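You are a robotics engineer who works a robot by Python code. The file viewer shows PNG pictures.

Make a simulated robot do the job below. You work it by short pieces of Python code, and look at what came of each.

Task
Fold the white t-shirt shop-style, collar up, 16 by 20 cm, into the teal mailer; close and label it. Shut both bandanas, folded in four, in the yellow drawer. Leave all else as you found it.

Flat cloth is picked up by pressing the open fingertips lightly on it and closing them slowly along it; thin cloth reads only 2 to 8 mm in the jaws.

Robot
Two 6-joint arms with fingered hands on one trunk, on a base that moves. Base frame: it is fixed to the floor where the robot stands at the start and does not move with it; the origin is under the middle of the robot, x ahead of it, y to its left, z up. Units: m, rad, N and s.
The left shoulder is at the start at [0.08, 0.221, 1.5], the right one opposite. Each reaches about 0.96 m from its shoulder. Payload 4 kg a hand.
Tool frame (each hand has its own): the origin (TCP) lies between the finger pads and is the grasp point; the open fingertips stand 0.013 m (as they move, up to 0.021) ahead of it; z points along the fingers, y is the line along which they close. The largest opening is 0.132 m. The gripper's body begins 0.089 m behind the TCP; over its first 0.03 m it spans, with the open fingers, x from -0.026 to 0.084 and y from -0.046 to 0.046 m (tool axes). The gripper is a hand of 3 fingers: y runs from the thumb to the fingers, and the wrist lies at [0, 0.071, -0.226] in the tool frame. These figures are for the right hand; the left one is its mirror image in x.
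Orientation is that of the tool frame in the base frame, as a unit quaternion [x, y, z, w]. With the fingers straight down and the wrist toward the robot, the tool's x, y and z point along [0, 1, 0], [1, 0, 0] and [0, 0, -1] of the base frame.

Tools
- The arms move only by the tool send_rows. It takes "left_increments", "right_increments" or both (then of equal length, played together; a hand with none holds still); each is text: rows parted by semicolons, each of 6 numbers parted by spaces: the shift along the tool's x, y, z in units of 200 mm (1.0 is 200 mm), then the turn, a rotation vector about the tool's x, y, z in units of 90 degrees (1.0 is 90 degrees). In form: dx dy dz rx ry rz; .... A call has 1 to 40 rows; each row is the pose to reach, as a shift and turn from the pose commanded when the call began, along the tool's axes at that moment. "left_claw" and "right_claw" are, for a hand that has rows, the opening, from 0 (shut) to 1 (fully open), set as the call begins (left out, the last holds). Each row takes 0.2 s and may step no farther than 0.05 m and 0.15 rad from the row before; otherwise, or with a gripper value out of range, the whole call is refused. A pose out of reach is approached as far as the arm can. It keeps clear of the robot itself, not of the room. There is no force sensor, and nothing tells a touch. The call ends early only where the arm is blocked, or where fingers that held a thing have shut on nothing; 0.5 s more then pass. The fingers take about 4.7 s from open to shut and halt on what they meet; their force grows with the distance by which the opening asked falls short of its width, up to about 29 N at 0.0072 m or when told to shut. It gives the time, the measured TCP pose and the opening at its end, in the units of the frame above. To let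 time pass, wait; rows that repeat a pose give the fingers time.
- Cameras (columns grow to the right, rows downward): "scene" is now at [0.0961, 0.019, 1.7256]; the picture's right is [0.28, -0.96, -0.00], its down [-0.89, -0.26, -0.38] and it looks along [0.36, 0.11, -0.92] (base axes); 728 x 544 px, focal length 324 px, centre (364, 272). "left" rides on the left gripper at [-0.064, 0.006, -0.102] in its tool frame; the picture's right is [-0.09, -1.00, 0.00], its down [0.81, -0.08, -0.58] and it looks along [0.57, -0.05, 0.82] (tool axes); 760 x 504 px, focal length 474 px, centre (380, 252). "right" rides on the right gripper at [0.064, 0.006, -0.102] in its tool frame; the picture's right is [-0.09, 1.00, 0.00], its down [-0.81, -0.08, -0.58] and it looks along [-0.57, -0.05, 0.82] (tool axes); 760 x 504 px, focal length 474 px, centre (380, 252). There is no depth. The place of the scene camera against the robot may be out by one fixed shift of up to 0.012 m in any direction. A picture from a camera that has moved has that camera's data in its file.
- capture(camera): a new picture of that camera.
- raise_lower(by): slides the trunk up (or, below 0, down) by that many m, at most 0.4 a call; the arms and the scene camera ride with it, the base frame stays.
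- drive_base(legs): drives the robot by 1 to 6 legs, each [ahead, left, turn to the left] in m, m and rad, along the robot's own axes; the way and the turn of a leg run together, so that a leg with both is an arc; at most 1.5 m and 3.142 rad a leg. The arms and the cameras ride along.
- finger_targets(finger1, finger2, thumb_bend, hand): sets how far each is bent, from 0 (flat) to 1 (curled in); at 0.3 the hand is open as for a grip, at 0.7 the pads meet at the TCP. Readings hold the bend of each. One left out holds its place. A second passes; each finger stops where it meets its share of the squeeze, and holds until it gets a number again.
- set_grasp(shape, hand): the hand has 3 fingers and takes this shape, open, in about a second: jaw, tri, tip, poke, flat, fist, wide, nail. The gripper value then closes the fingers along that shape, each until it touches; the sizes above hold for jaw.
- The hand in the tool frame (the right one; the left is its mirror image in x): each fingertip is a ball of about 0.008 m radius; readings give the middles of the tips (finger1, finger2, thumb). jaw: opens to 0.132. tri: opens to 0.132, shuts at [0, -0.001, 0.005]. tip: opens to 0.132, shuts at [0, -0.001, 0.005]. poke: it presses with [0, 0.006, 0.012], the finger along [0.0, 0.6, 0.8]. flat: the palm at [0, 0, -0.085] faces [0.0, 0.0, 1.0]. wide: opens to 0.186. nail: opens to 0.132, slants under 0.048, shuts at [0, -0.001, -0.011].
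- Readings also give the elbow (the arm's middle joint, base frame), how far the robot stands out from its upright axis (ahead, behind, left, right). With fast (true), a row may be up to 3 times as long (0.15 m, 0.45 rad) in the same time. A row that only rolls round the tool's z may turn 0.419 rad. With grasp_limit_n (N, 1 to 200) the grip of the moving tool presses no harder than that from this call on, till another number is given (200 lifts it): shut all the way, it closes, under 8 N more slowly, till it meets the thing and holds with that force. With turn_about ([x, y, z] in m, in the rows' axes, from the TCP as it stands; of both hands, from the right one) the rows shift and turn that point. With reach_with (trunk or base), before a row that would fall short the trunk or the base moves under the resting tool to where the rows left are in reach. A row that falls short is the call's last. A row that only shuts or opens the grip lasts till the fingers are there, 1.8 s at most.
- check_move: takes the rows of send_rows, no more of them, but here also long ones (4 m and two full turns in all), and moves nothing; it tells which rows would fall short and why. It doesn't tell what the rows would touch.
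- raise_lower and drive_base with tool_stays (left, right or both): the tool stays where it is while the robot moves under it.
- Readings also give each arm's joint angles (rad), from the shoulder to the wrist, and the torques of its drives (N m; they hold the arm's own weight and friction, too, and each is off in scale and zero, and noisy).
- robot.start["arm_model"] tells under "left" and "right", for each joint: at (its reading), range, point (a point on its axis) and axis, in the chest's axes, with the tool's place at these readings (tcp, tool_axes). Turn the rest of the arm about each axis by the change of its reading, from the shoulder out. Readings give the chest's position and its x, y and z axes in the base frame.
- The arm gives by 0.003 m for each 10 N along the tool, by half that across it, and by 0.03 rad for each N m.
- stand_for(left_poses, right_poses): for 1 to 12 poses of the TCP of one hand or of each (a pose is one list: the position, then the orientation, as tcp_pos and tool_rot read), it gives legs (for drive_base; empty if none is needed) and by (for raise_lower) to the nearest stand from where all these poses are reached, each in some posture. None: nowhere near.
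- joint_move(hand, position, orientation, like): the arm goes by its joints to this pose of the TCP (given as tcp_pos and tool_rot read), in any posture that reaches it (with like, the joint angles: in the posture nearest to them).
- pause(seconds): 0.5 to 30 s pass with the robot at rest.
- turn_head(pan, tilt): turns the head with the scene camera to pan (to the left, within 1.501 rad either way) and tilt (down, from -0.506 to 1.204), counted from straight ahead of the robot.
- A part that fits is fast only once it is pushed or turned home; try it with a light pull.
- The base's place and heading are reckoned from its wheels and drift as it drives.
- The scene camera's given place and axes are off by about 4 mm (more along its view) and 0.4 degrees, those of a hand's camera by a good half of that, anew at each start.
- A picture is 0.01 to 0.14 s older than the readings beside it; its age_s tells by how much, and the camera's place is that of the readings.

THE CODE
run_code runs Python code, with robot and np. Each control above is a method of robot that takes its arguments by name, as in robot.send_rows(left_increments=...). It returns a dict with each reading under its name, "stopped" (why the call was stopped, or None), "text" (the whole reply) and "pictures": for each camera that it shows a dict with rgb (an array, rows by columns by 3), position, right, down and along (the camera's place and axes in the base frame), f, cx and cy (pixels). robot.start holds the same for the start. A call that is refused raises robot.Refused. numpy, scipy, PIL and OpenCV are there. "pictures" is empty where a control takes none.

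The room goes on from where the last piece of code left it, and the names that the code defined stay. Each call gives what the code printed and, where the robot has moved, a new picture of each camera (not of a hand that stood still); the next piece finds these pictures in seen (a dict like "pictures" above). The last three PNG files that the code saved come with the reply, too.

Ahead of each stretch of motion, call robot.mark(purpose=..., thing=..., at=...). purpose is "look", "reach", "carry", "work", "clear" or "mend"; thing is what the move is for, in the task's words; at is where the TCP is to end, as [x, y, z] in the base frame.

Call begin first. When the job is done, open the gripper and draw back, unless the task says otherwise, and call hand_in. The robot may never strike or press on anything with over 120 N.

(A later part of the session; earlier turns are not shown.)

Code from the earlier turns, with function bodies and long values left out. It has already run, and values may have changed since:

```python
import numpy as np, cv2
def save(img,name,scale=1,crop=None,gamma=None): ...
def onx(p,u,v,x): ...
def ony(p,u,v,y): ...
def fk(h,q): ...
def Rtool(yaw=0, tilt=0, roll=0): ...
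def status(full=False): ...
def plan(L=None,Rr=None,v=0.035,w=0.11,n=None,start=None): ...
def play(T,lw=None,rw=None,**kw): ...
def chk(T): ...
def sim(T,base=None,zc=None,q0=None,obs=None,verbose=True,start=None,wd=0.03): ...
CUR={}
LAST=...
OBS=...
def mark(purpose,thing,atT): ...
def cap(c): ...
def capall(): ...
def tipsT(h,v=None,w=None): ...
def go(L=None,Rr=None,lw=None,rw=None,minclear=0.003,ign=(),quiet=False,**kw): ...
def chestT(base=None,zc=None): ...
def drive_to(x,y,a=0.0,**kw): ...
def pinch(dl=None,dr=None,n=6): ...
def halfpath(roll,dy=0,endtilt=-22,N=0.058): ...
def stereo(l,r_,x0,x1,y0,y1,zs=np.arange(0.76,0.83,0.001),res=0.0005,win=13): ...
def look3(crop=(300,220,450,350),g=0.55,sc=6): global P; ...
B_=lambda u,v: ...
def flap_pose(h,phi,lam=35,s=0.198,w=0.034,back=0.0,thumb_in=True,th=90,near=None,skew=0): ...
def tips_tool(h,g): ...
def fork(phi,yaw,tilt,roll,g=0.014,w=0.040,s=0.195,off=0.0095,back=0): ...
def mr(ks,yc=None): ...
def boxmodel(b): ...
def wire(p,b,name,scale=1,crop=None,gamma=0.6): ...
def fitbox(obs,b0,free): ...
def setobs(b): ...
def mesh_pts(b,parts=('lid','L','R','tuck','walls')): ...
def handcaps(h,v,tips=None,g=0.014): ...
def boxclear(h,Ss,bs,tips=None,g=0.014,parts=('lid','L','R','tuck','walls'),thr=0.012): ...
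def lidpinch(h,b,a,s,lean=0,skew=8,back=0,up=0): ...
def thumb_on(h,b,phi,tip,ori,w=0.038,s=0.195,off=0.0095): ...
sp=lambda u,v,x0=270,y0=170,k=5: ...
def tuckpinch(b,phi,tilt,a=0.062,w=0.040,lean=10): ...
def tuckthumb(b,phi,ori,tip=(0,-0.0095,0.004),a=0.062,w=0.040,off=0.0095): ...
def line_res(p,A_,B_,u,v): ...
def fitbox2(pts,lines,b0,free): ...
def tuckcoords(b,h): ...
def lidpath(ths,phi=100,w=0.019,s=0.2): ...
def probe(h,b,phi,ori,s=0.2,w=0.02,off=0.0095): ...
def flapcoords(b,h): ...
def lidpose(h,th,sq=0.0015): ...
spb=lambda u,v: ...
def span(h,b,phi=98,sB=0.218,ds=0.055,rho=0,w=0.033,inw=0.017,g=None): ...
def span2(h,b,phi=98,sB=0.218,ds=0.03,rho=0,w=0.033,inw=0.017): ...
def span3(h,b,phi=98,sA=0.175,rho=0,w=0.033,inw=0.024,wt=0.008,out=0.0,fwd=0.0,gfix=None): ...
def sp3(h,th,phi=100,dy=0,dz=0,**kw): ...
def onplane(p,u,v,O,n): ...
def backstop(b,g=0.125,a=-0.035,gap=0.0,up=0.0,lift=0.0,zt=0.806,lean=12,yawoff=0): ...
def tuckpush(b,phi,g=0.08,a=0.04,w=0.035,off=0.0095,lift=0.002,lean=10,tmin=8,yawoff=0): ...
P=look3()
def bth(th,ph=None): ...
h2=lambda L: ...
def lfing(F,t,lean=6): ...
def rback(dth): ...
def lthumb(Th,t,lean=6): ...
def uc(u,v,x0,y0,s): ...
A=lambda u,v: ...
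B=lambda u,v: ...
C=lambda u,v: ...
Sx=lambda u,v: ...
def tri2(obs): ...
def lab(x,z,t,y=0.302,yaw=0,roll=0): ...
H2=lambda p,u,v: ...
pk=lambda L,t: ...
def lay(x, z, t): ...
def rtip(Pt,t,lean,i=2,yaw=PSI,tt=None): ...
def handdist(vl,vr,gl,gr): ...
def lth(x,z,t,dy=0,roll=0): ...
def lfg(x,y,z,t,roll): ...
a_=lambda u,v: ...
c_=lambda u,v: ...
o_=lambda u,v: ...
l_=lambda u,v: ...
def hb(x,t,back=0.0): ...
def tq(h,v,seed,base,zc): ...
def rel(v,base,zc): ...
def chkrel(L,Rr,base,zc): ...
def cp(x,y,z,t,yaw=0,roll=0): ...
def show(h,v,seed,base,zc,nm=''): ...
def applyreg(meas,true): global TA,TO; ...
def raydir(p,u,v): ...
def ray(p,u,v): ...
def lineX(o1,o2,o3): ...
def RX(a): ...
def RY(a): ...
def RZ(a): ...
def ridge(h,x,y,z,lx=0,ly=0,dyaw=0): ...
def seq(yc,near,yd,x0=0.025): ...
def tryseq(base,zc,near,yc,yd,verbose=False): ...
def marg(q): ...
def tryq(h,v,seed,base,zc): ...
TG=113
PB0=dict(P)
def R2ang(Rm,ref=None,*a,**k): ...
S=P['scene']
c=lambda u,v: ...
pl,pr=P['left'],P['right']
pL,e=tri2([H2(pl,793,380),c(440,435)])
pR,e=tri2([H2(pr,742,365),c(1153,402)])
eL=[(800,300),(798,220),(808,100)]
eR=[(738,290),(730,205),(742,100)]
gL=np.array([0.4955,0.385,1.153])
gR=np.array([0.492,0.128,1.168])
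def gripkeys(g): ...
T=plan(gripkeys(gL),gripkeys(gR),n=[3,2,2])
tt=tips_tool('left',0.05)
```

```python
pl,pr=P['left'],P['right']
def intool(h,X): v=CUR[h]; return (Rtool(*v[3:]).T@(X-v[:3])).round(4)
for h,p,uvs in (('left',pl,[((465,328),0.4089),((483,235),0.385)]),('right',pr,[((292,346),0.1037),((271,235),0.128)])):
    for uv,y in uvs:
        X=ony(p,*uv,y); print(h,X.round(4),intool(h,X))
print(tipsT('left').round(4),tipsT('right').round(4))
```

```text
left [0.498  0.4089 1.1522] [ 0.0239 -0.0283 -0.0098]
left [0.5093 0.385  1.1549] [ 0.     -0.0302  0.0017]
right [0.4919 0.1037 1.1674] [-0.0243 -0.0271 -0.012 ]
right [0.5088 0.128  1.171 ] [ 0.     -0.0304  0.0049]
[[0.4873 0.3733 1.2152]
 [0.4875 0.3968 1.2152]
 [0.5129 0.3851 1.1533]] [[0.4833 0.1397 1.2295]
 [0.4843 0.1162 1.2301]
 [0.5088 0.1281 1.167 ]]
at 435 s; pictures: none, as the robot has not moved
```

```python
status(True)
capall()
print(P.keys())
save(P['left']['rgb'],'l.png',2)
save(P['right']['rgb'],'r.png',2)
save(P['scene']['rgb'],'s.png',2)
import inspect
```

```text
left T [0.4956 0.3851 1.1828] [  0.2 113.    0.2] err mm [-0.3  0.1  0.8] w 0.0499 bend [0.55, 0.55, 0.55]
   q [-0.15, 0.785, 0.0, 0.784, -0.464, -0.326, 0.485] tau [0.02, 23.68, -1.47, 7.88, -0.29, 0.57, -0.15] tips [[-0.0118, 0.0331, 0.005], [0.0117, 0.033, 0.0052], [0.0, -0.0339, 0.0045]]
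right T [0.4923 0.1281 1.197 ] [ -0.3 113.3  -0.2] err mm [-0.1  0.1 -0. ] w 0.0497 bend [0.55, 0.55, 0.55]
   q [-0.14, 0.763, 0.0, 0.864, -0.367, -0.37, 0.384] tau [-1.16, 22.14, 2.33, 7.66, 0.3, 1.18, -0.16] tips [[0.0117, 0.0334, 0.0045], [-0.0118, 0.0336, 0.0057], [-0.0001, -0.0341, 0.0033]]
t 434.7 base T [-0.4566  0.262 ] -0.0013 chest z 1.4394
dict_keys(['scene', 'left', 'right'])
at 435 s; pictures: l.png, r.png, s.png
```

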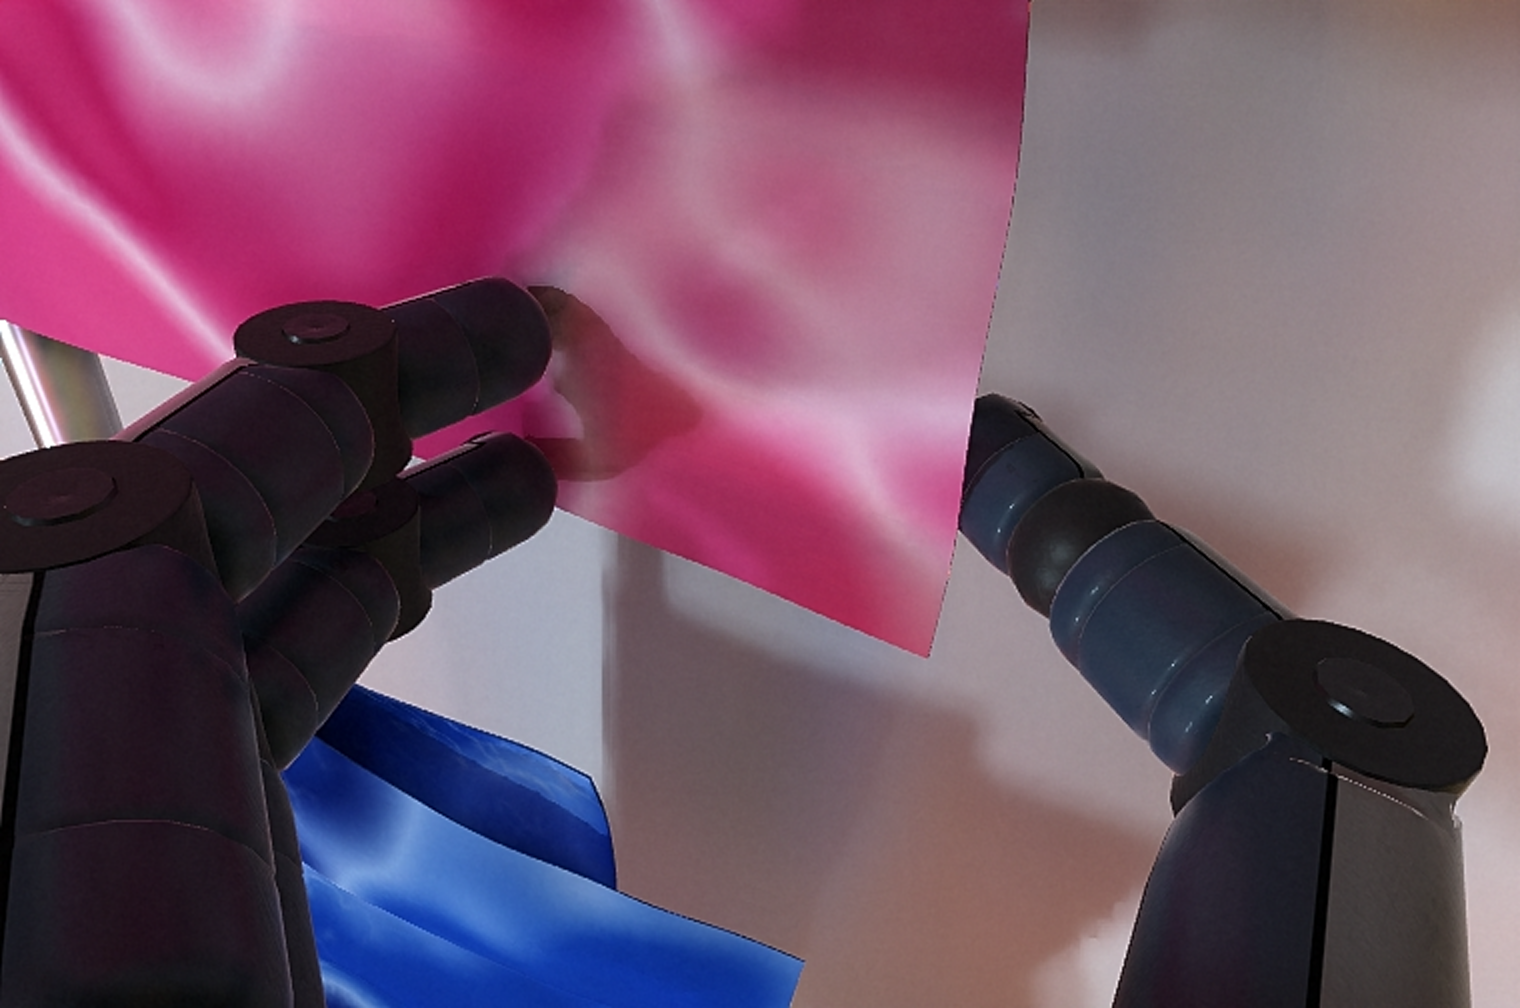

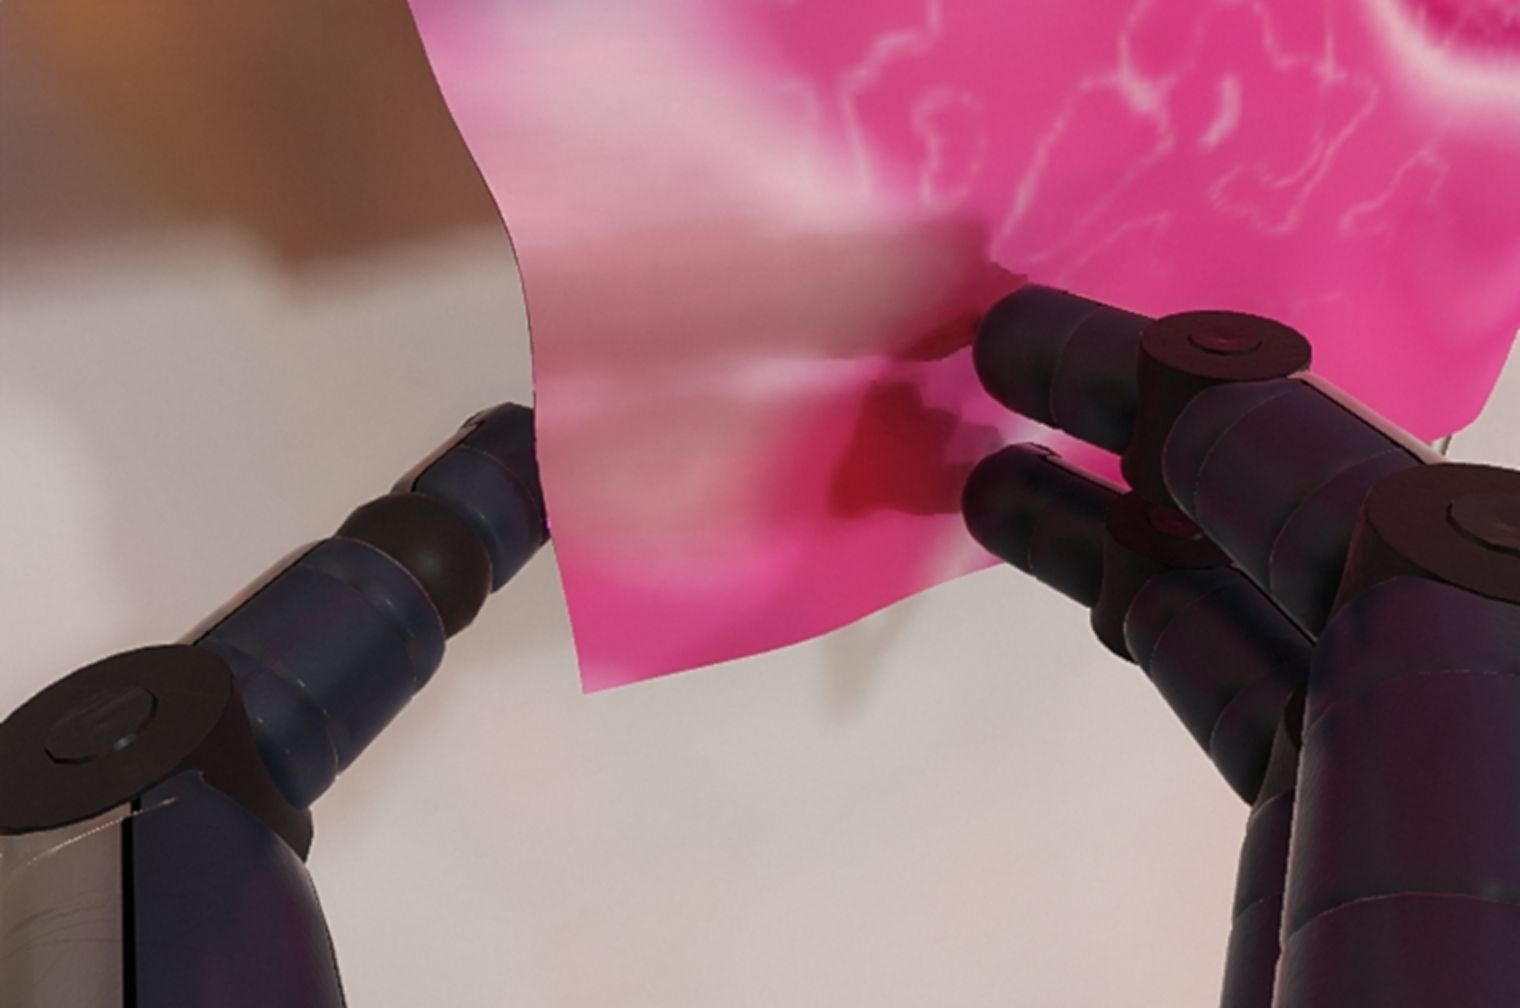

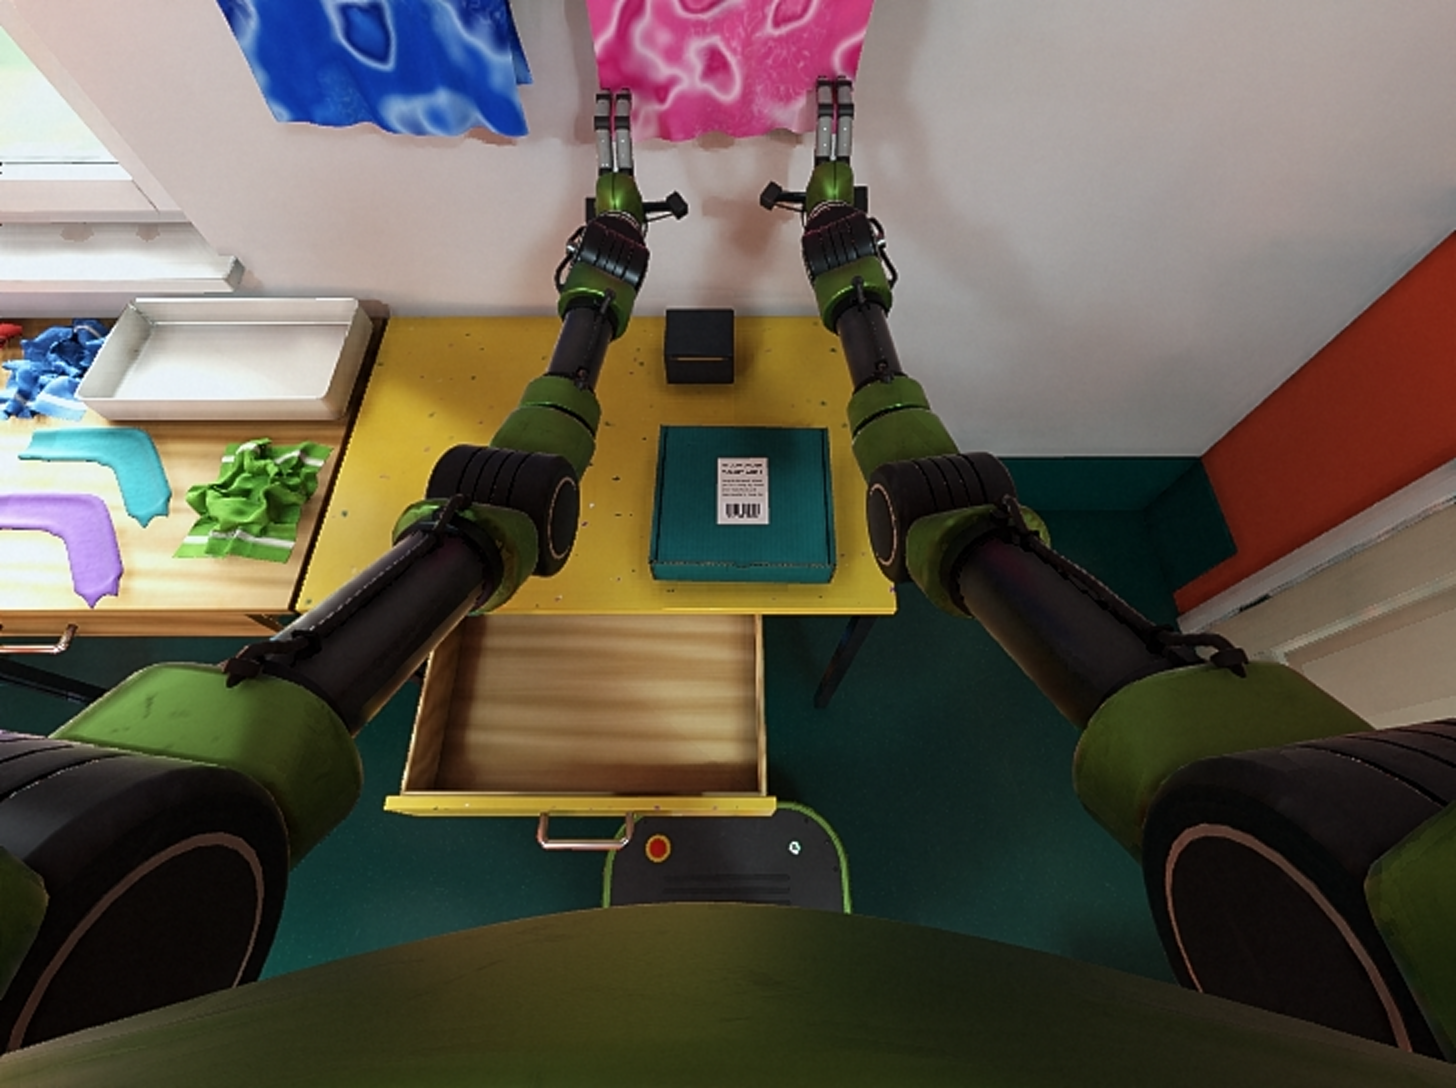

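```python
mark('reach','pink bandana',(CUR['left'][:3]+CUR['right'][:3])/2)
pinch([0.002,0,-0.004],[0.002,0,-0.004],n=7)
capall()
save(P['left']['rgb'],'l.png',2)
save(P['right']['rgb'],'r.png',2)
```

```text
left T [0.4978 0.3852 1.1786] [  0.4 113.    0.4] err mm [-0.1  0.2  0.6] w 0.0 bend [0.71, 0.71, 0.7]
right T [0.4954 0.1278 1.193 ] [ -0.6 113.1  -0.5] err mm [ 1.  -0.2 -0. ] w 0.0 bend [0.72, 0.71, 0.7]
t 439.1 base T [-0.4566  0.262 ] -0.0013 chest z 1.4394
left gap mm [9.4 9.9]
right gap mm [6.7 8.7]
at 439 s; pictures: scene, right, left, l.png, r.png
```

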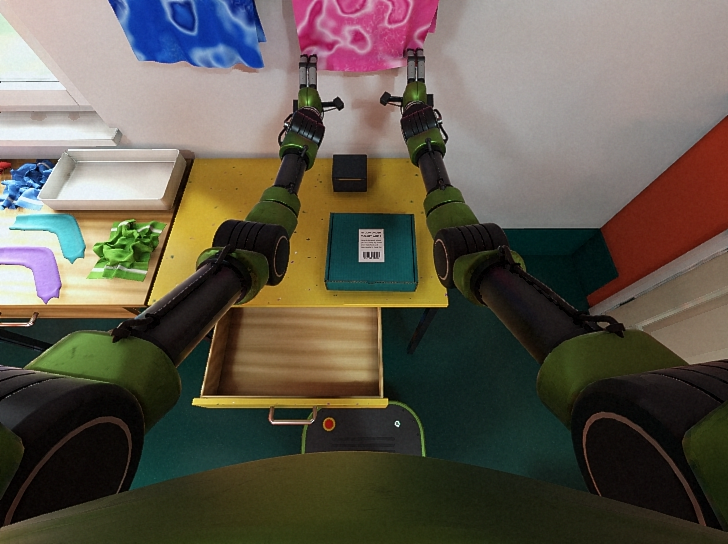

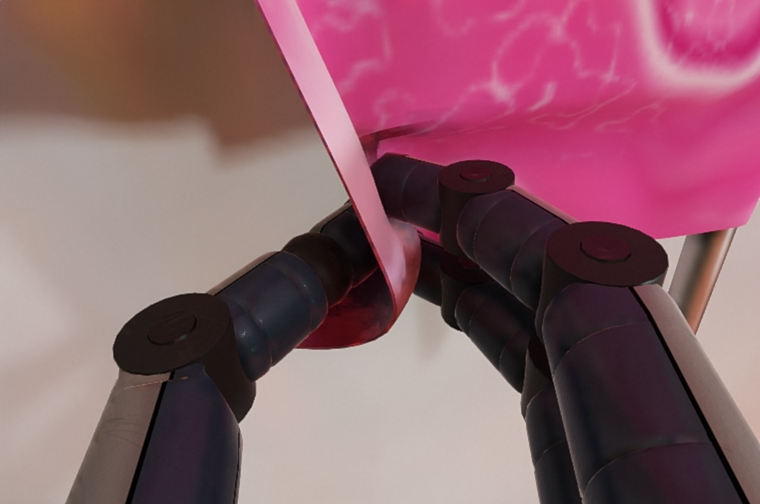

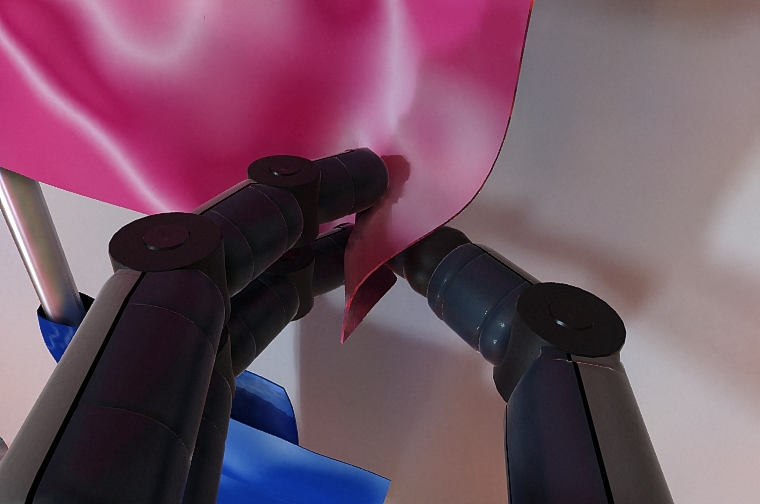

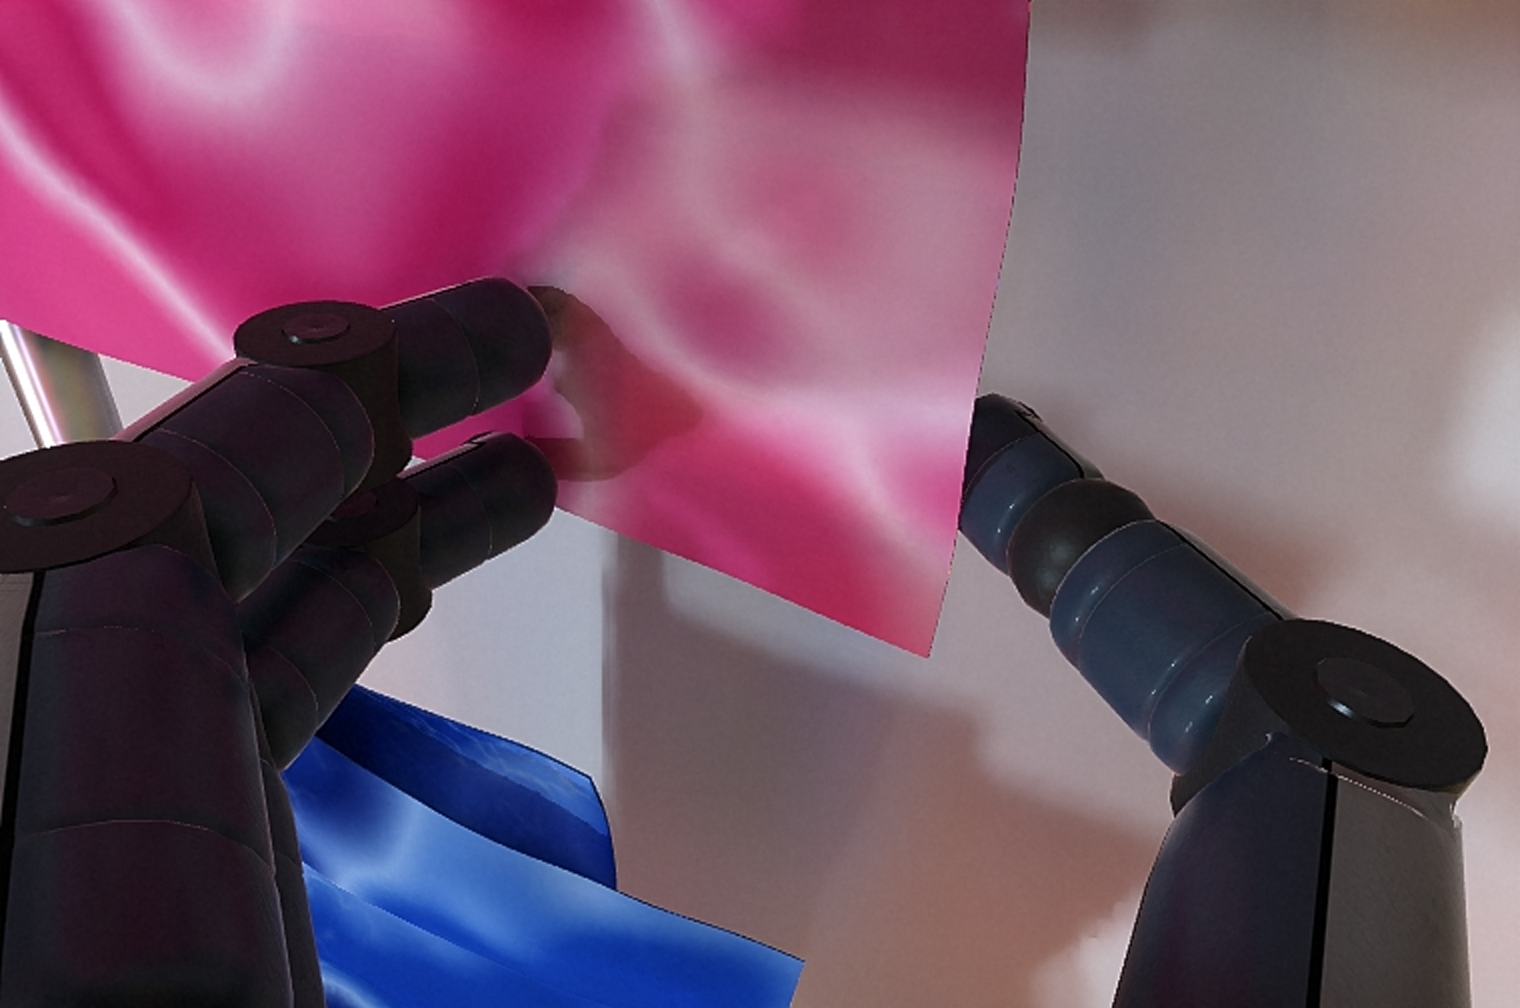

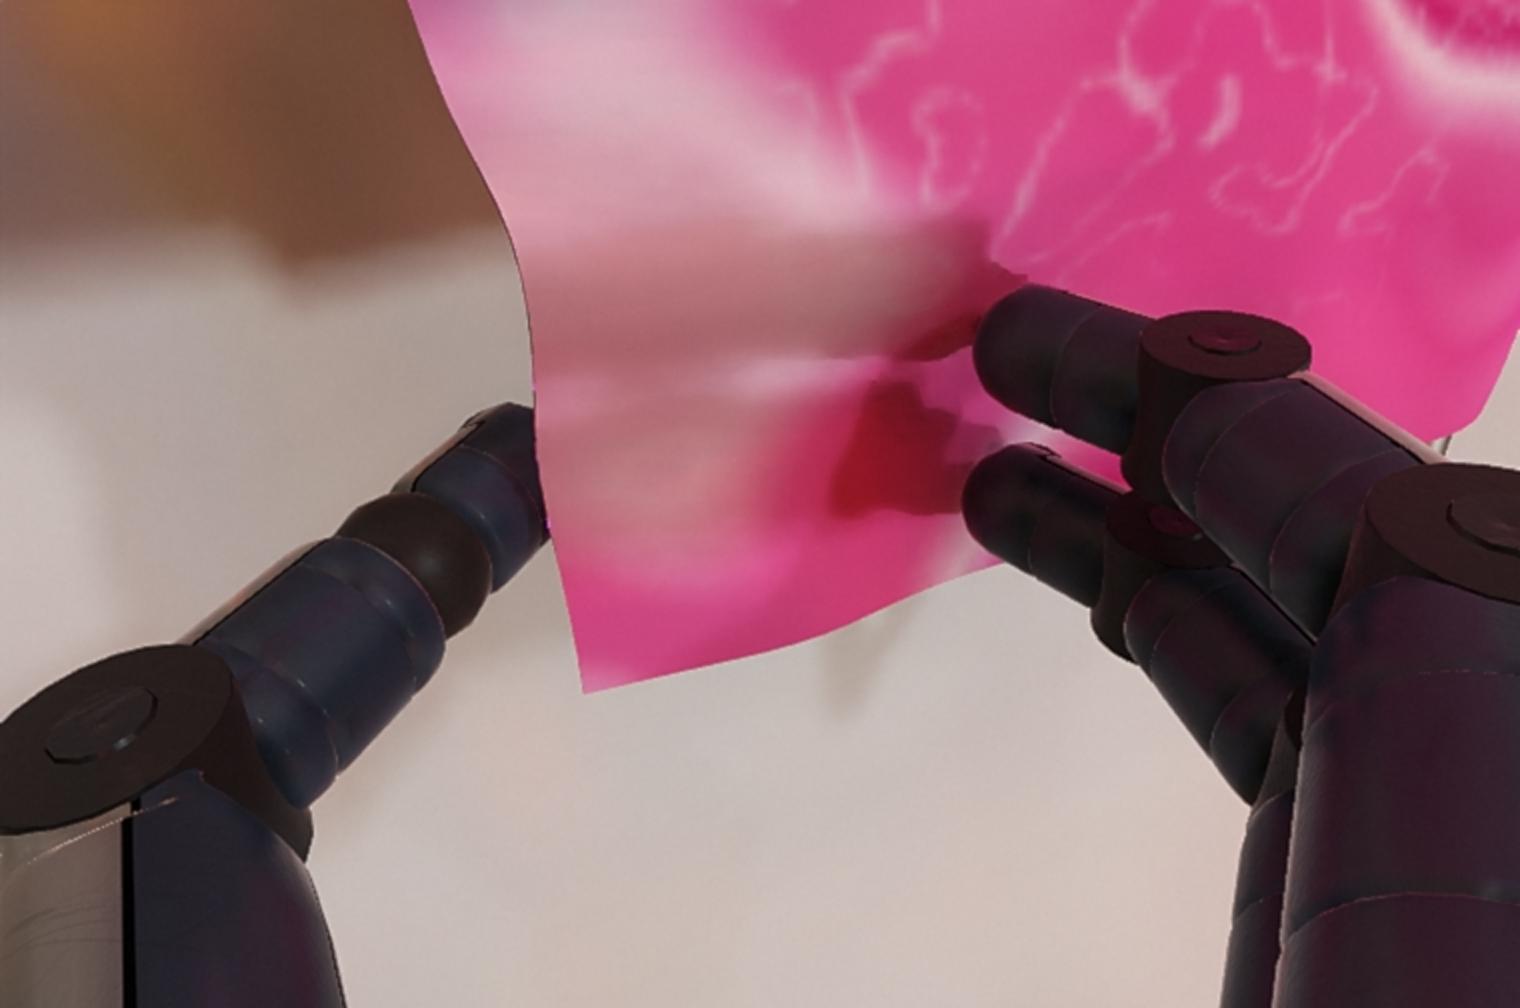

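```python
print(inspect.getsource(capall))
P=capall()
save(P['left']['rgb'],'l.png',3,(200,60,600,400),0.7)
save(P['right']['rgb'],'r.png',3,(200,60,600,400),0.7)
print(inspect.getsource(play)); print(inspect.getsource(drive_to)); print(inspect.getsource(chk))
print(OBS)
```

```text
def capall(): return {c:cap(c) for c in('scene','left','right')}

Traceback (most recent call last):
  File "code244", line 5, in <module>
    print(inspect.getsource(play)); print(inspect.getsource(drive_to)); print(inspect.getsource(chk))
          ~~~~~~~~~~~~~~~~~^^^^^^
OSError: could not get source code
at 439 s; pictures: l.png, r.png
```

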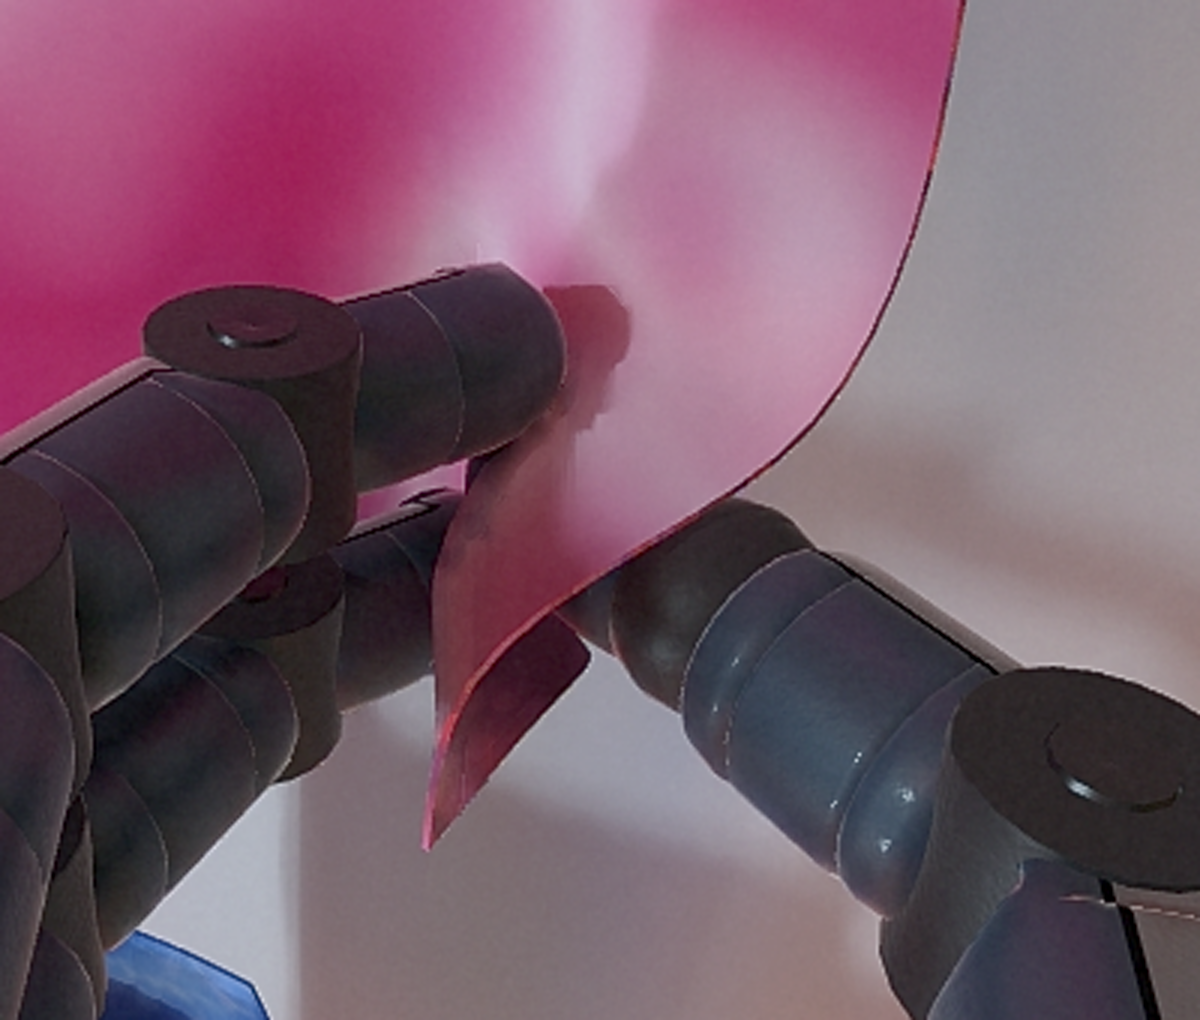

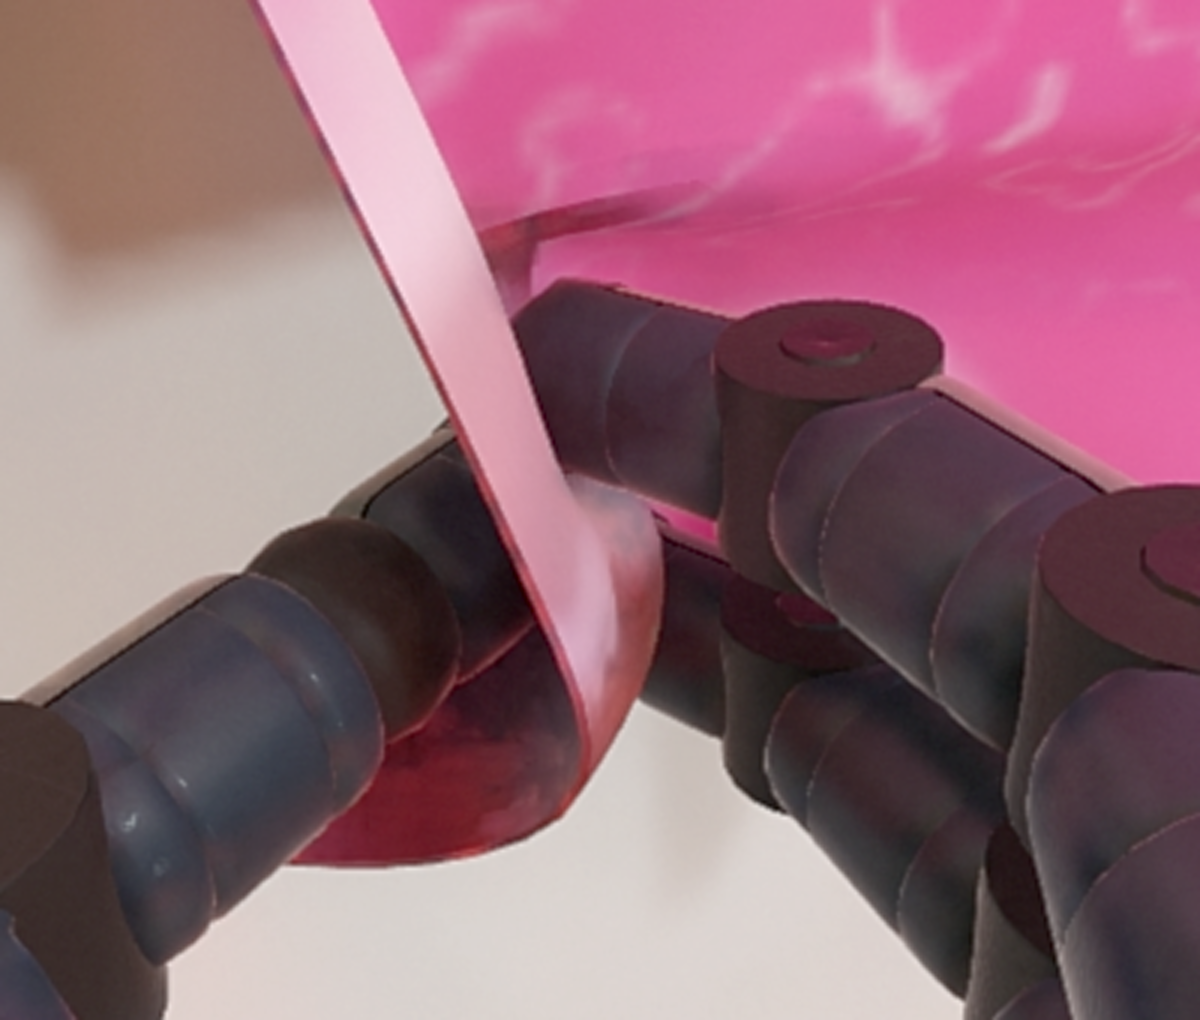

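```python
yl,yr=0.387,0.126
L=[cp(0.42,yl,1.18,110),cp(0.33,yl,1.185,106)]
Rk=[cp(0.42,yr,1.188,110),cp(0.33,yr,1.187,106)]
mark('carry','pink bandana',[0.33,0.256,1.186])
go(L,Rk,v=0.022)
```

```text
rows 10
  left {'err': 0.0, 'marg': 0.733, 'dq': 0.146, 'j4': 0.768, 'at': (0, 4)} q [-0.2   0.29  0.    1.69 -0.25 -0.85  0.25]
  right {'err': 0.0, 'marg': 0.817, 'dq': 0.124, 'j4': 0.852, 'at': (0, 4)} q [-0.18  0.29  0.    1.69 -0.22 -0.85  0.22]
  clear {}
left T [0.3244 0.3873 1.1836] [ -0.9 105.9  -0.8] err mm [-0.8  0.3 -0. ] w 0.0 bend [0.71, 0.71, 0.7]
right T [0.3251 0.1251 1.1858] [ -0.7 106.2  -0.5] err mm [-0.1 -0.9  0.2] w 0.0 bend [0.72, 0.71, 0.7]
t 442.3 base T [-0.4566  0.262 ] -0.0013 chest z 1.4394
at 443 s; pictures: scene, right, left
```

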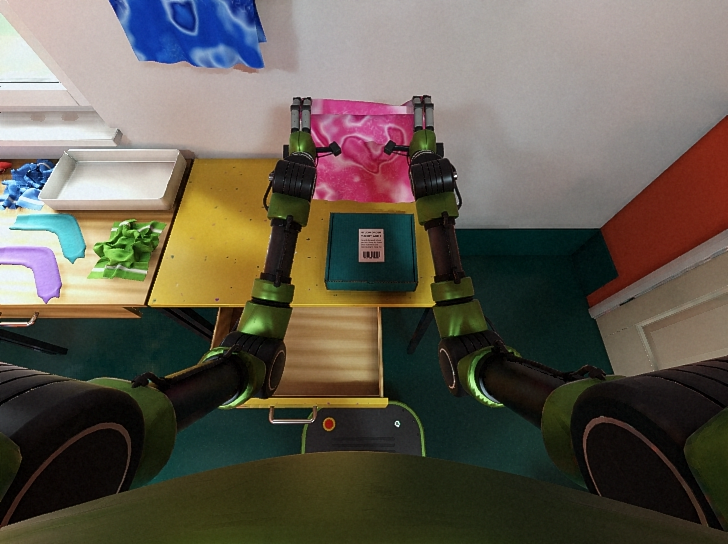

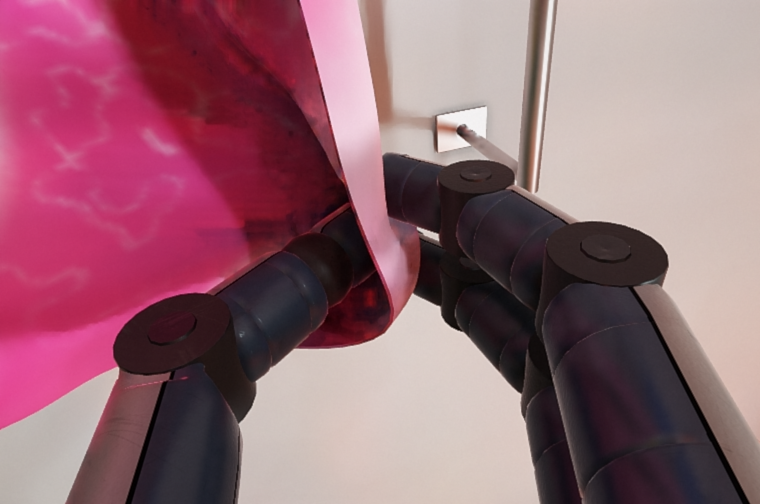

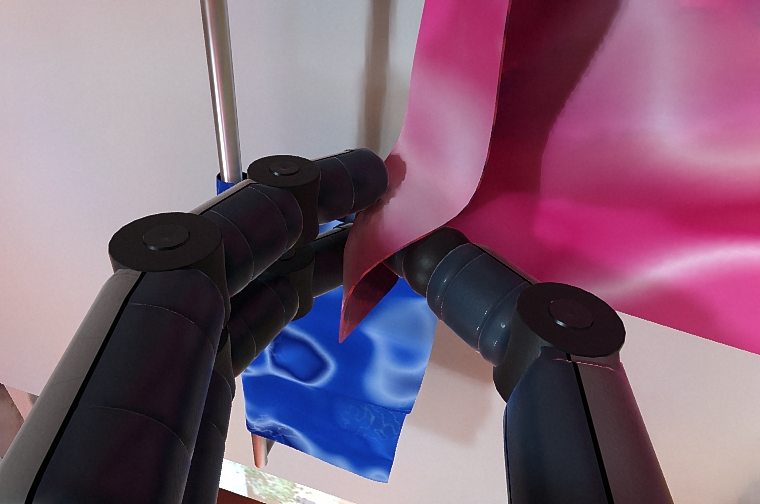

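```python
P=capall()
save(P['scene']['rgb'],'s.png',5,(260,70,470,240))
save(P['left']['rgb'],'l.png',2)
save(P['right']['rgb'],'r.png',2)
print(OBS)
```

```text
{'table': ((0, 0, 0.725), (0.6, 0.91, 0.76)), 'wall': ((0.62, -1, 0), (0.7, 2, 2)), 'rail': ((0.485, 0.02, 1.33), (0.62, 0.88, 1.35)), 'tray': ((0.3, 0.92, 0.7), (0.62, 1.35, 0.83)), 'disp': ((0.433, 0.243, 0.75), (0.542, 0.362, 0.835)), 'box': ((0.045, 0.092, 0.75), (0.296, 0.368, 0.828)), 'dfront': ((-0.272, 0.19, 0.63), (-0.245, 0.72, 0.735)), 'handle': ((-0.316, 0.385, 0.675), (-0.27, 0.52, 0.692)), 'dleft': ((-0.25, 0.696, 0.63), (0, 0.708, 0.72)), 'dright': ((-0.25, 0.203, 0.63), (0, 0.214, 0.72)), 'dfloor': ((-0.25, 0.2, 0.6), (0, 0.7, 0.641))}
at 445 s; pictures: s.png, l.png, r.png
```

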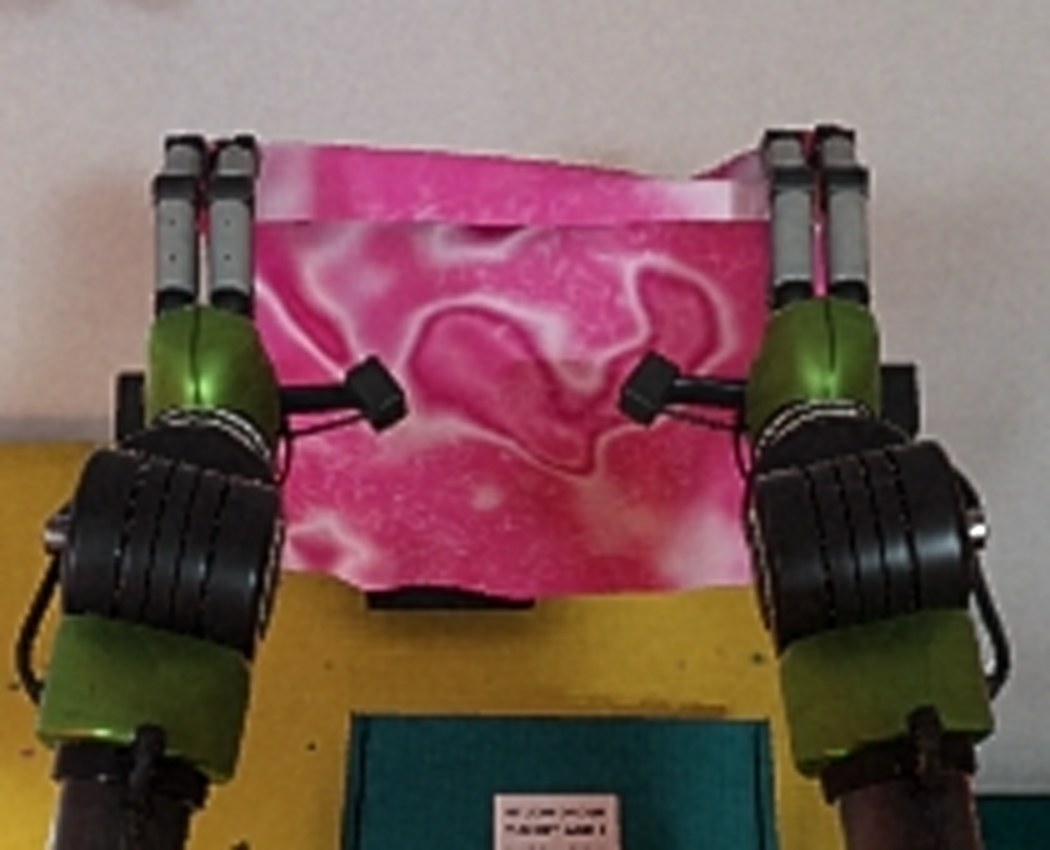

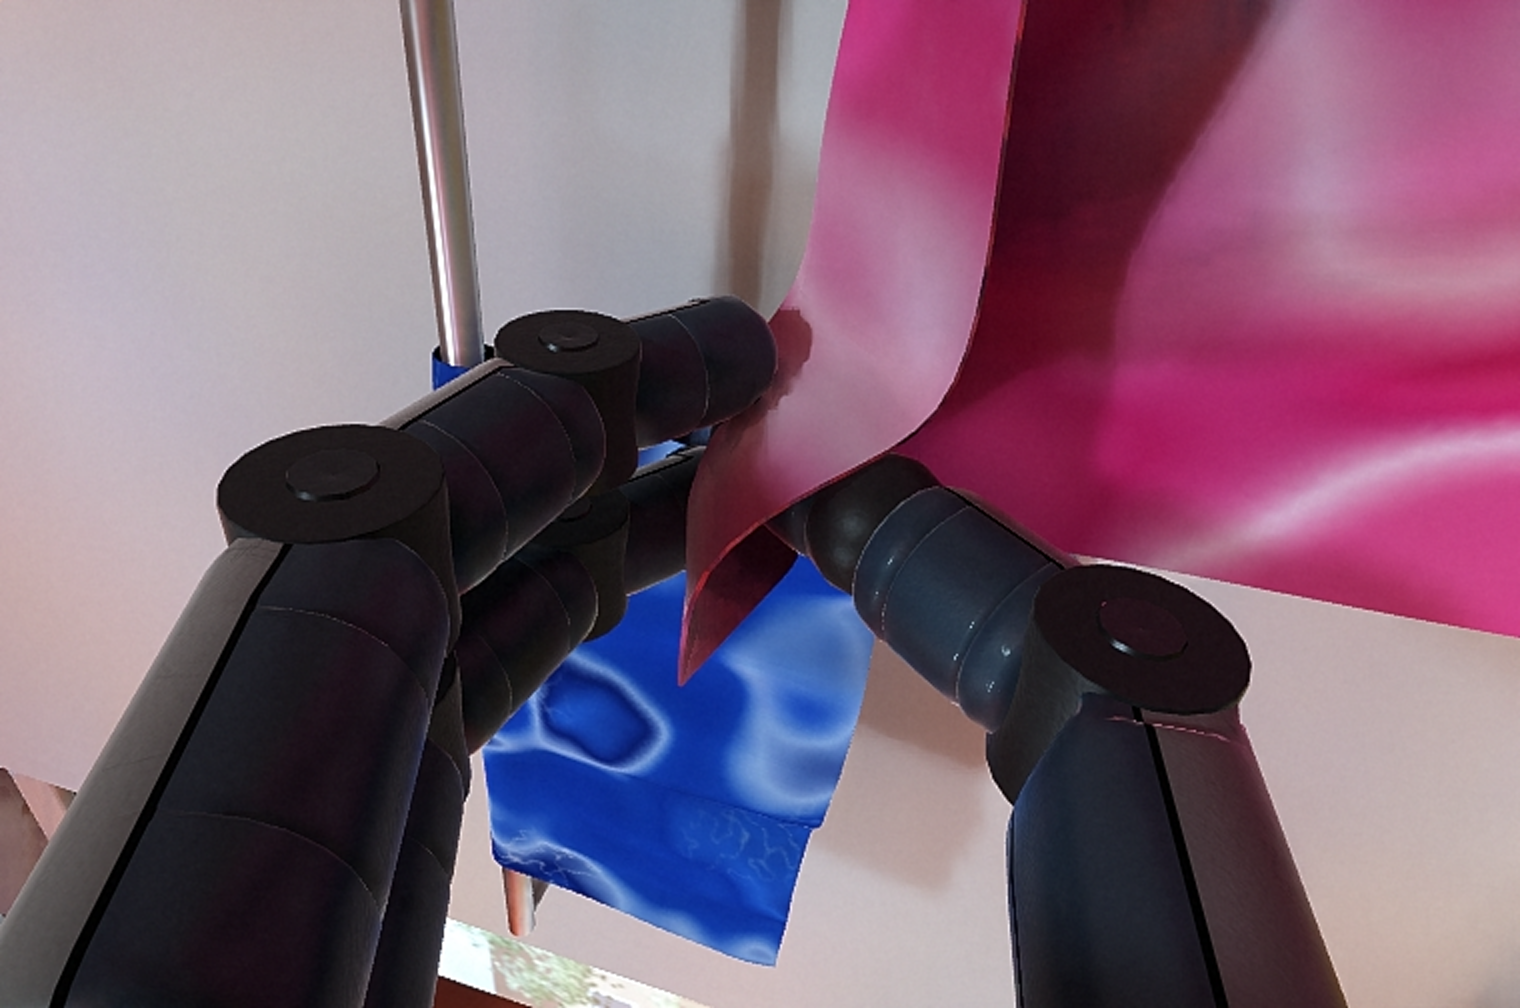

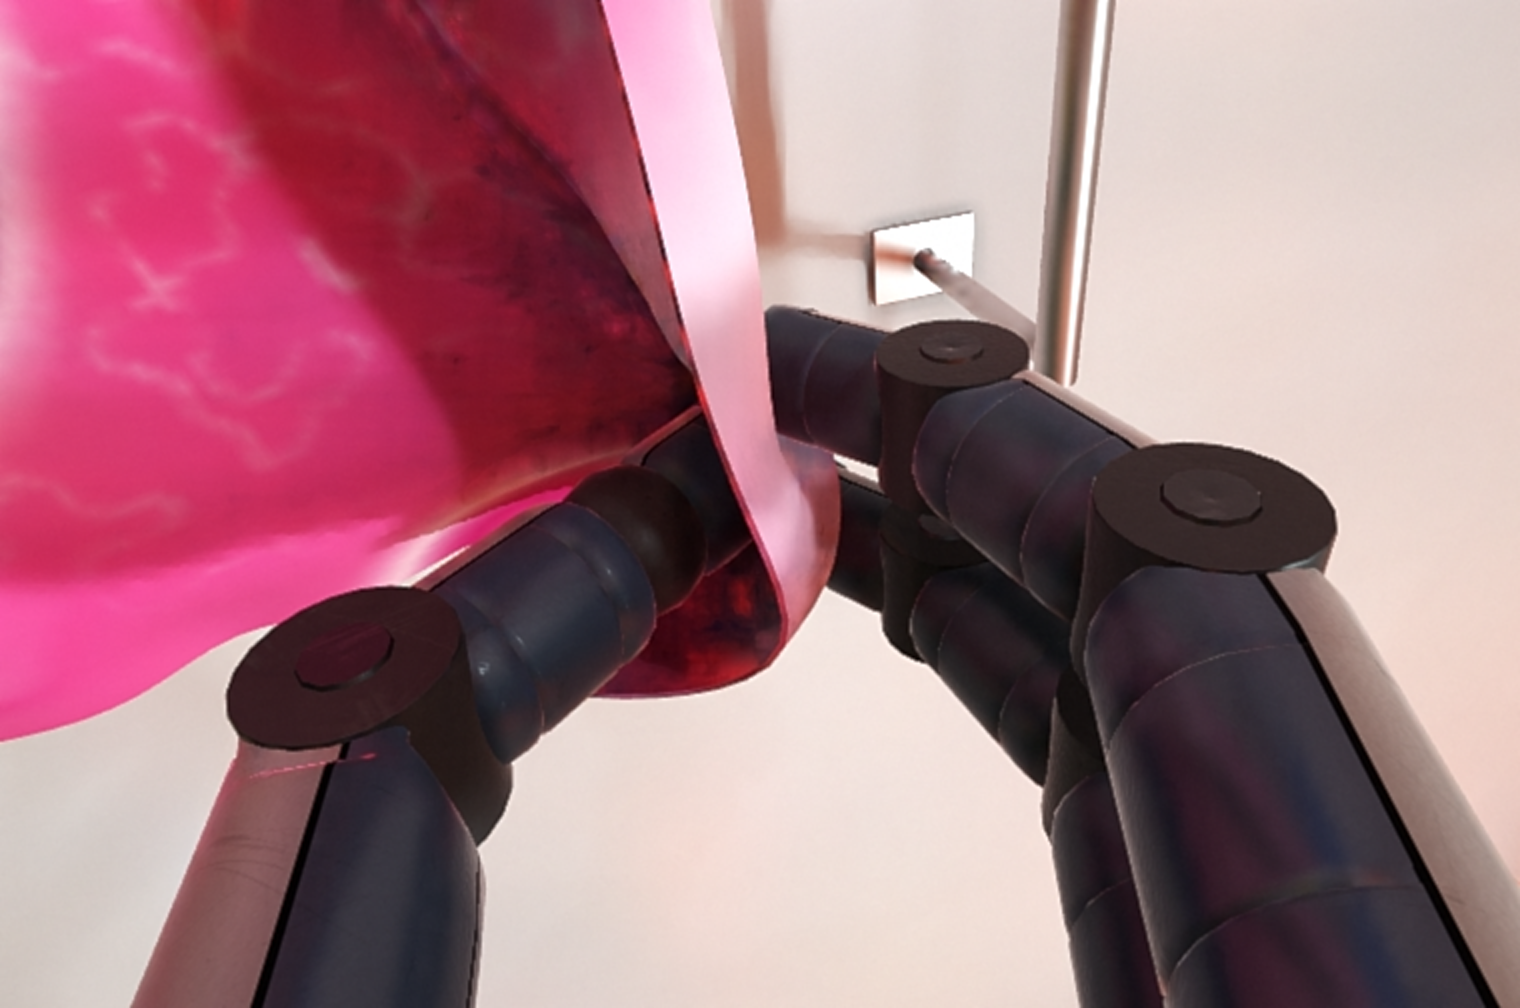

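```python
for k in range(3):
    p=cap('scene'); im=p['rgb'].astype(int)
    col=im[150:230,365]; pink=(col[:,0]-col[:,1]>60)&(col[:,2]>col[:,1])
    vb=150+np.where(pink)[0].max()+0.5
    print(vb,[np.round(onx(p,365,vb,x),3) for x in(0.325,0.335,0.345)])
    import time; time.sleep(0.35)
base=np.array([-0.455,0.655]); 
try:
    T,K=tryseq([-0.455,0.655],1.44,'right',0.65,0.615)
except Exception as e:
    print(e)
```

```text
189.5 [array([0.325, 0.249, 0.899]), array([0.335, 0.249, 0.888]), array([0.345, 0.249, 0.877])]
189.5 [array([0.325, 0.249, 0.899]), array([0.335, 0.249, 0.888]), array([0.345, 0.249, 0.877])]
189.5 [array([0.325, 0.249, 0.899]), array([0.335, 0.249, 0.888]), array([0.345, 0.249, 0.877])]
index 2 is out of bounds for axis 0 with size 2
at 445 s; pictures: none, as the robot has not moved
```

```python
T,K=tryseq([-0.455,0.655,0],1.44,'right',0.65,0.615)
x0=0.028
def fold1keys(y,x0):
    return [cp(0.2,y,1.15,100),cp(x0+0.015,y,1.085,95),cp(x0+0.025,y,1.055,92),cp(x0+0.1,y,0.977,82),cp(x0+0.16,y,0.914,68)]
b=np.array([-0.455,0.655,0])
st={h:CUR[h]+np.array([0,0.655-0.262,0,0,0,0]) for h in CUR}
T=plan(fold1keys(0.78,x0),fold1keys(0.519,x0),start=st)
q,res,m=sim(T,base=b,zc=1.44,start=st,wd=0.0)
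print(chkrel(T['left'][::2],T['right'][::2],b,1.44))
```

```text
[-0.455  0.655  0.   ] 1.44 right
rows 66
  left {'err': 0.0, 'marg': 0.231, 'dq': 0.265, 'j4': 0.4, 'at': (4, 4)} q [-0.24  0.07  0.    0.78  1.5  -1.26  0.94]
  right {'err': 0.0, 'marg': 0.224, 'dq': 0.26, 'j4': 1.301, 'at': (4, 4)} q [-1.06 -0.12  0.    1.3  -0.01 -1.07  2.59]
  clear {'arms': (0.015, 38, 'palm', 'cam'), 'table': (0.004, 64, 'left', 'cam'), 'dfront': (-0.001, 65, 'right', 'palm'), 'handle': (0.053, 62, 'right', 'f'), 'dleft': (0.001, 65, 'left', 'f'), 'dfloor': (0.003, 65, 'left', 'f')}
rows 17
  left {'err': 0.0, 'marg': 0.253, 'dq': 0.113, 'j4': 1.68, 'at': (8, 4)} q [-0.25  0.01  0.    1.68 -0.12 -1.22  0.26]
  right {'err': 0.0, 'marg': 0.245, 'dq': 0.115, 'j4': 1.687, 'at': (8, 4)} q [-0.23  0.    0.    1.69 -0.11 -1.22  0.24]
  clear {}
every row is in reach
left fingertips at the last pose, as now bent (base frame): [[0.464, 0.262, 0.917], [0.46, 0.286, 0.918], [0.457, 0.273, 0.909]]
right fingertips at the last pose, as now bent (base frame): [[0.497, 0.026, 0.916], [0.501, 0.003, 0.916], [0.495, 0.014, 0.91]]
None
at 445 s; pictures: scene
```

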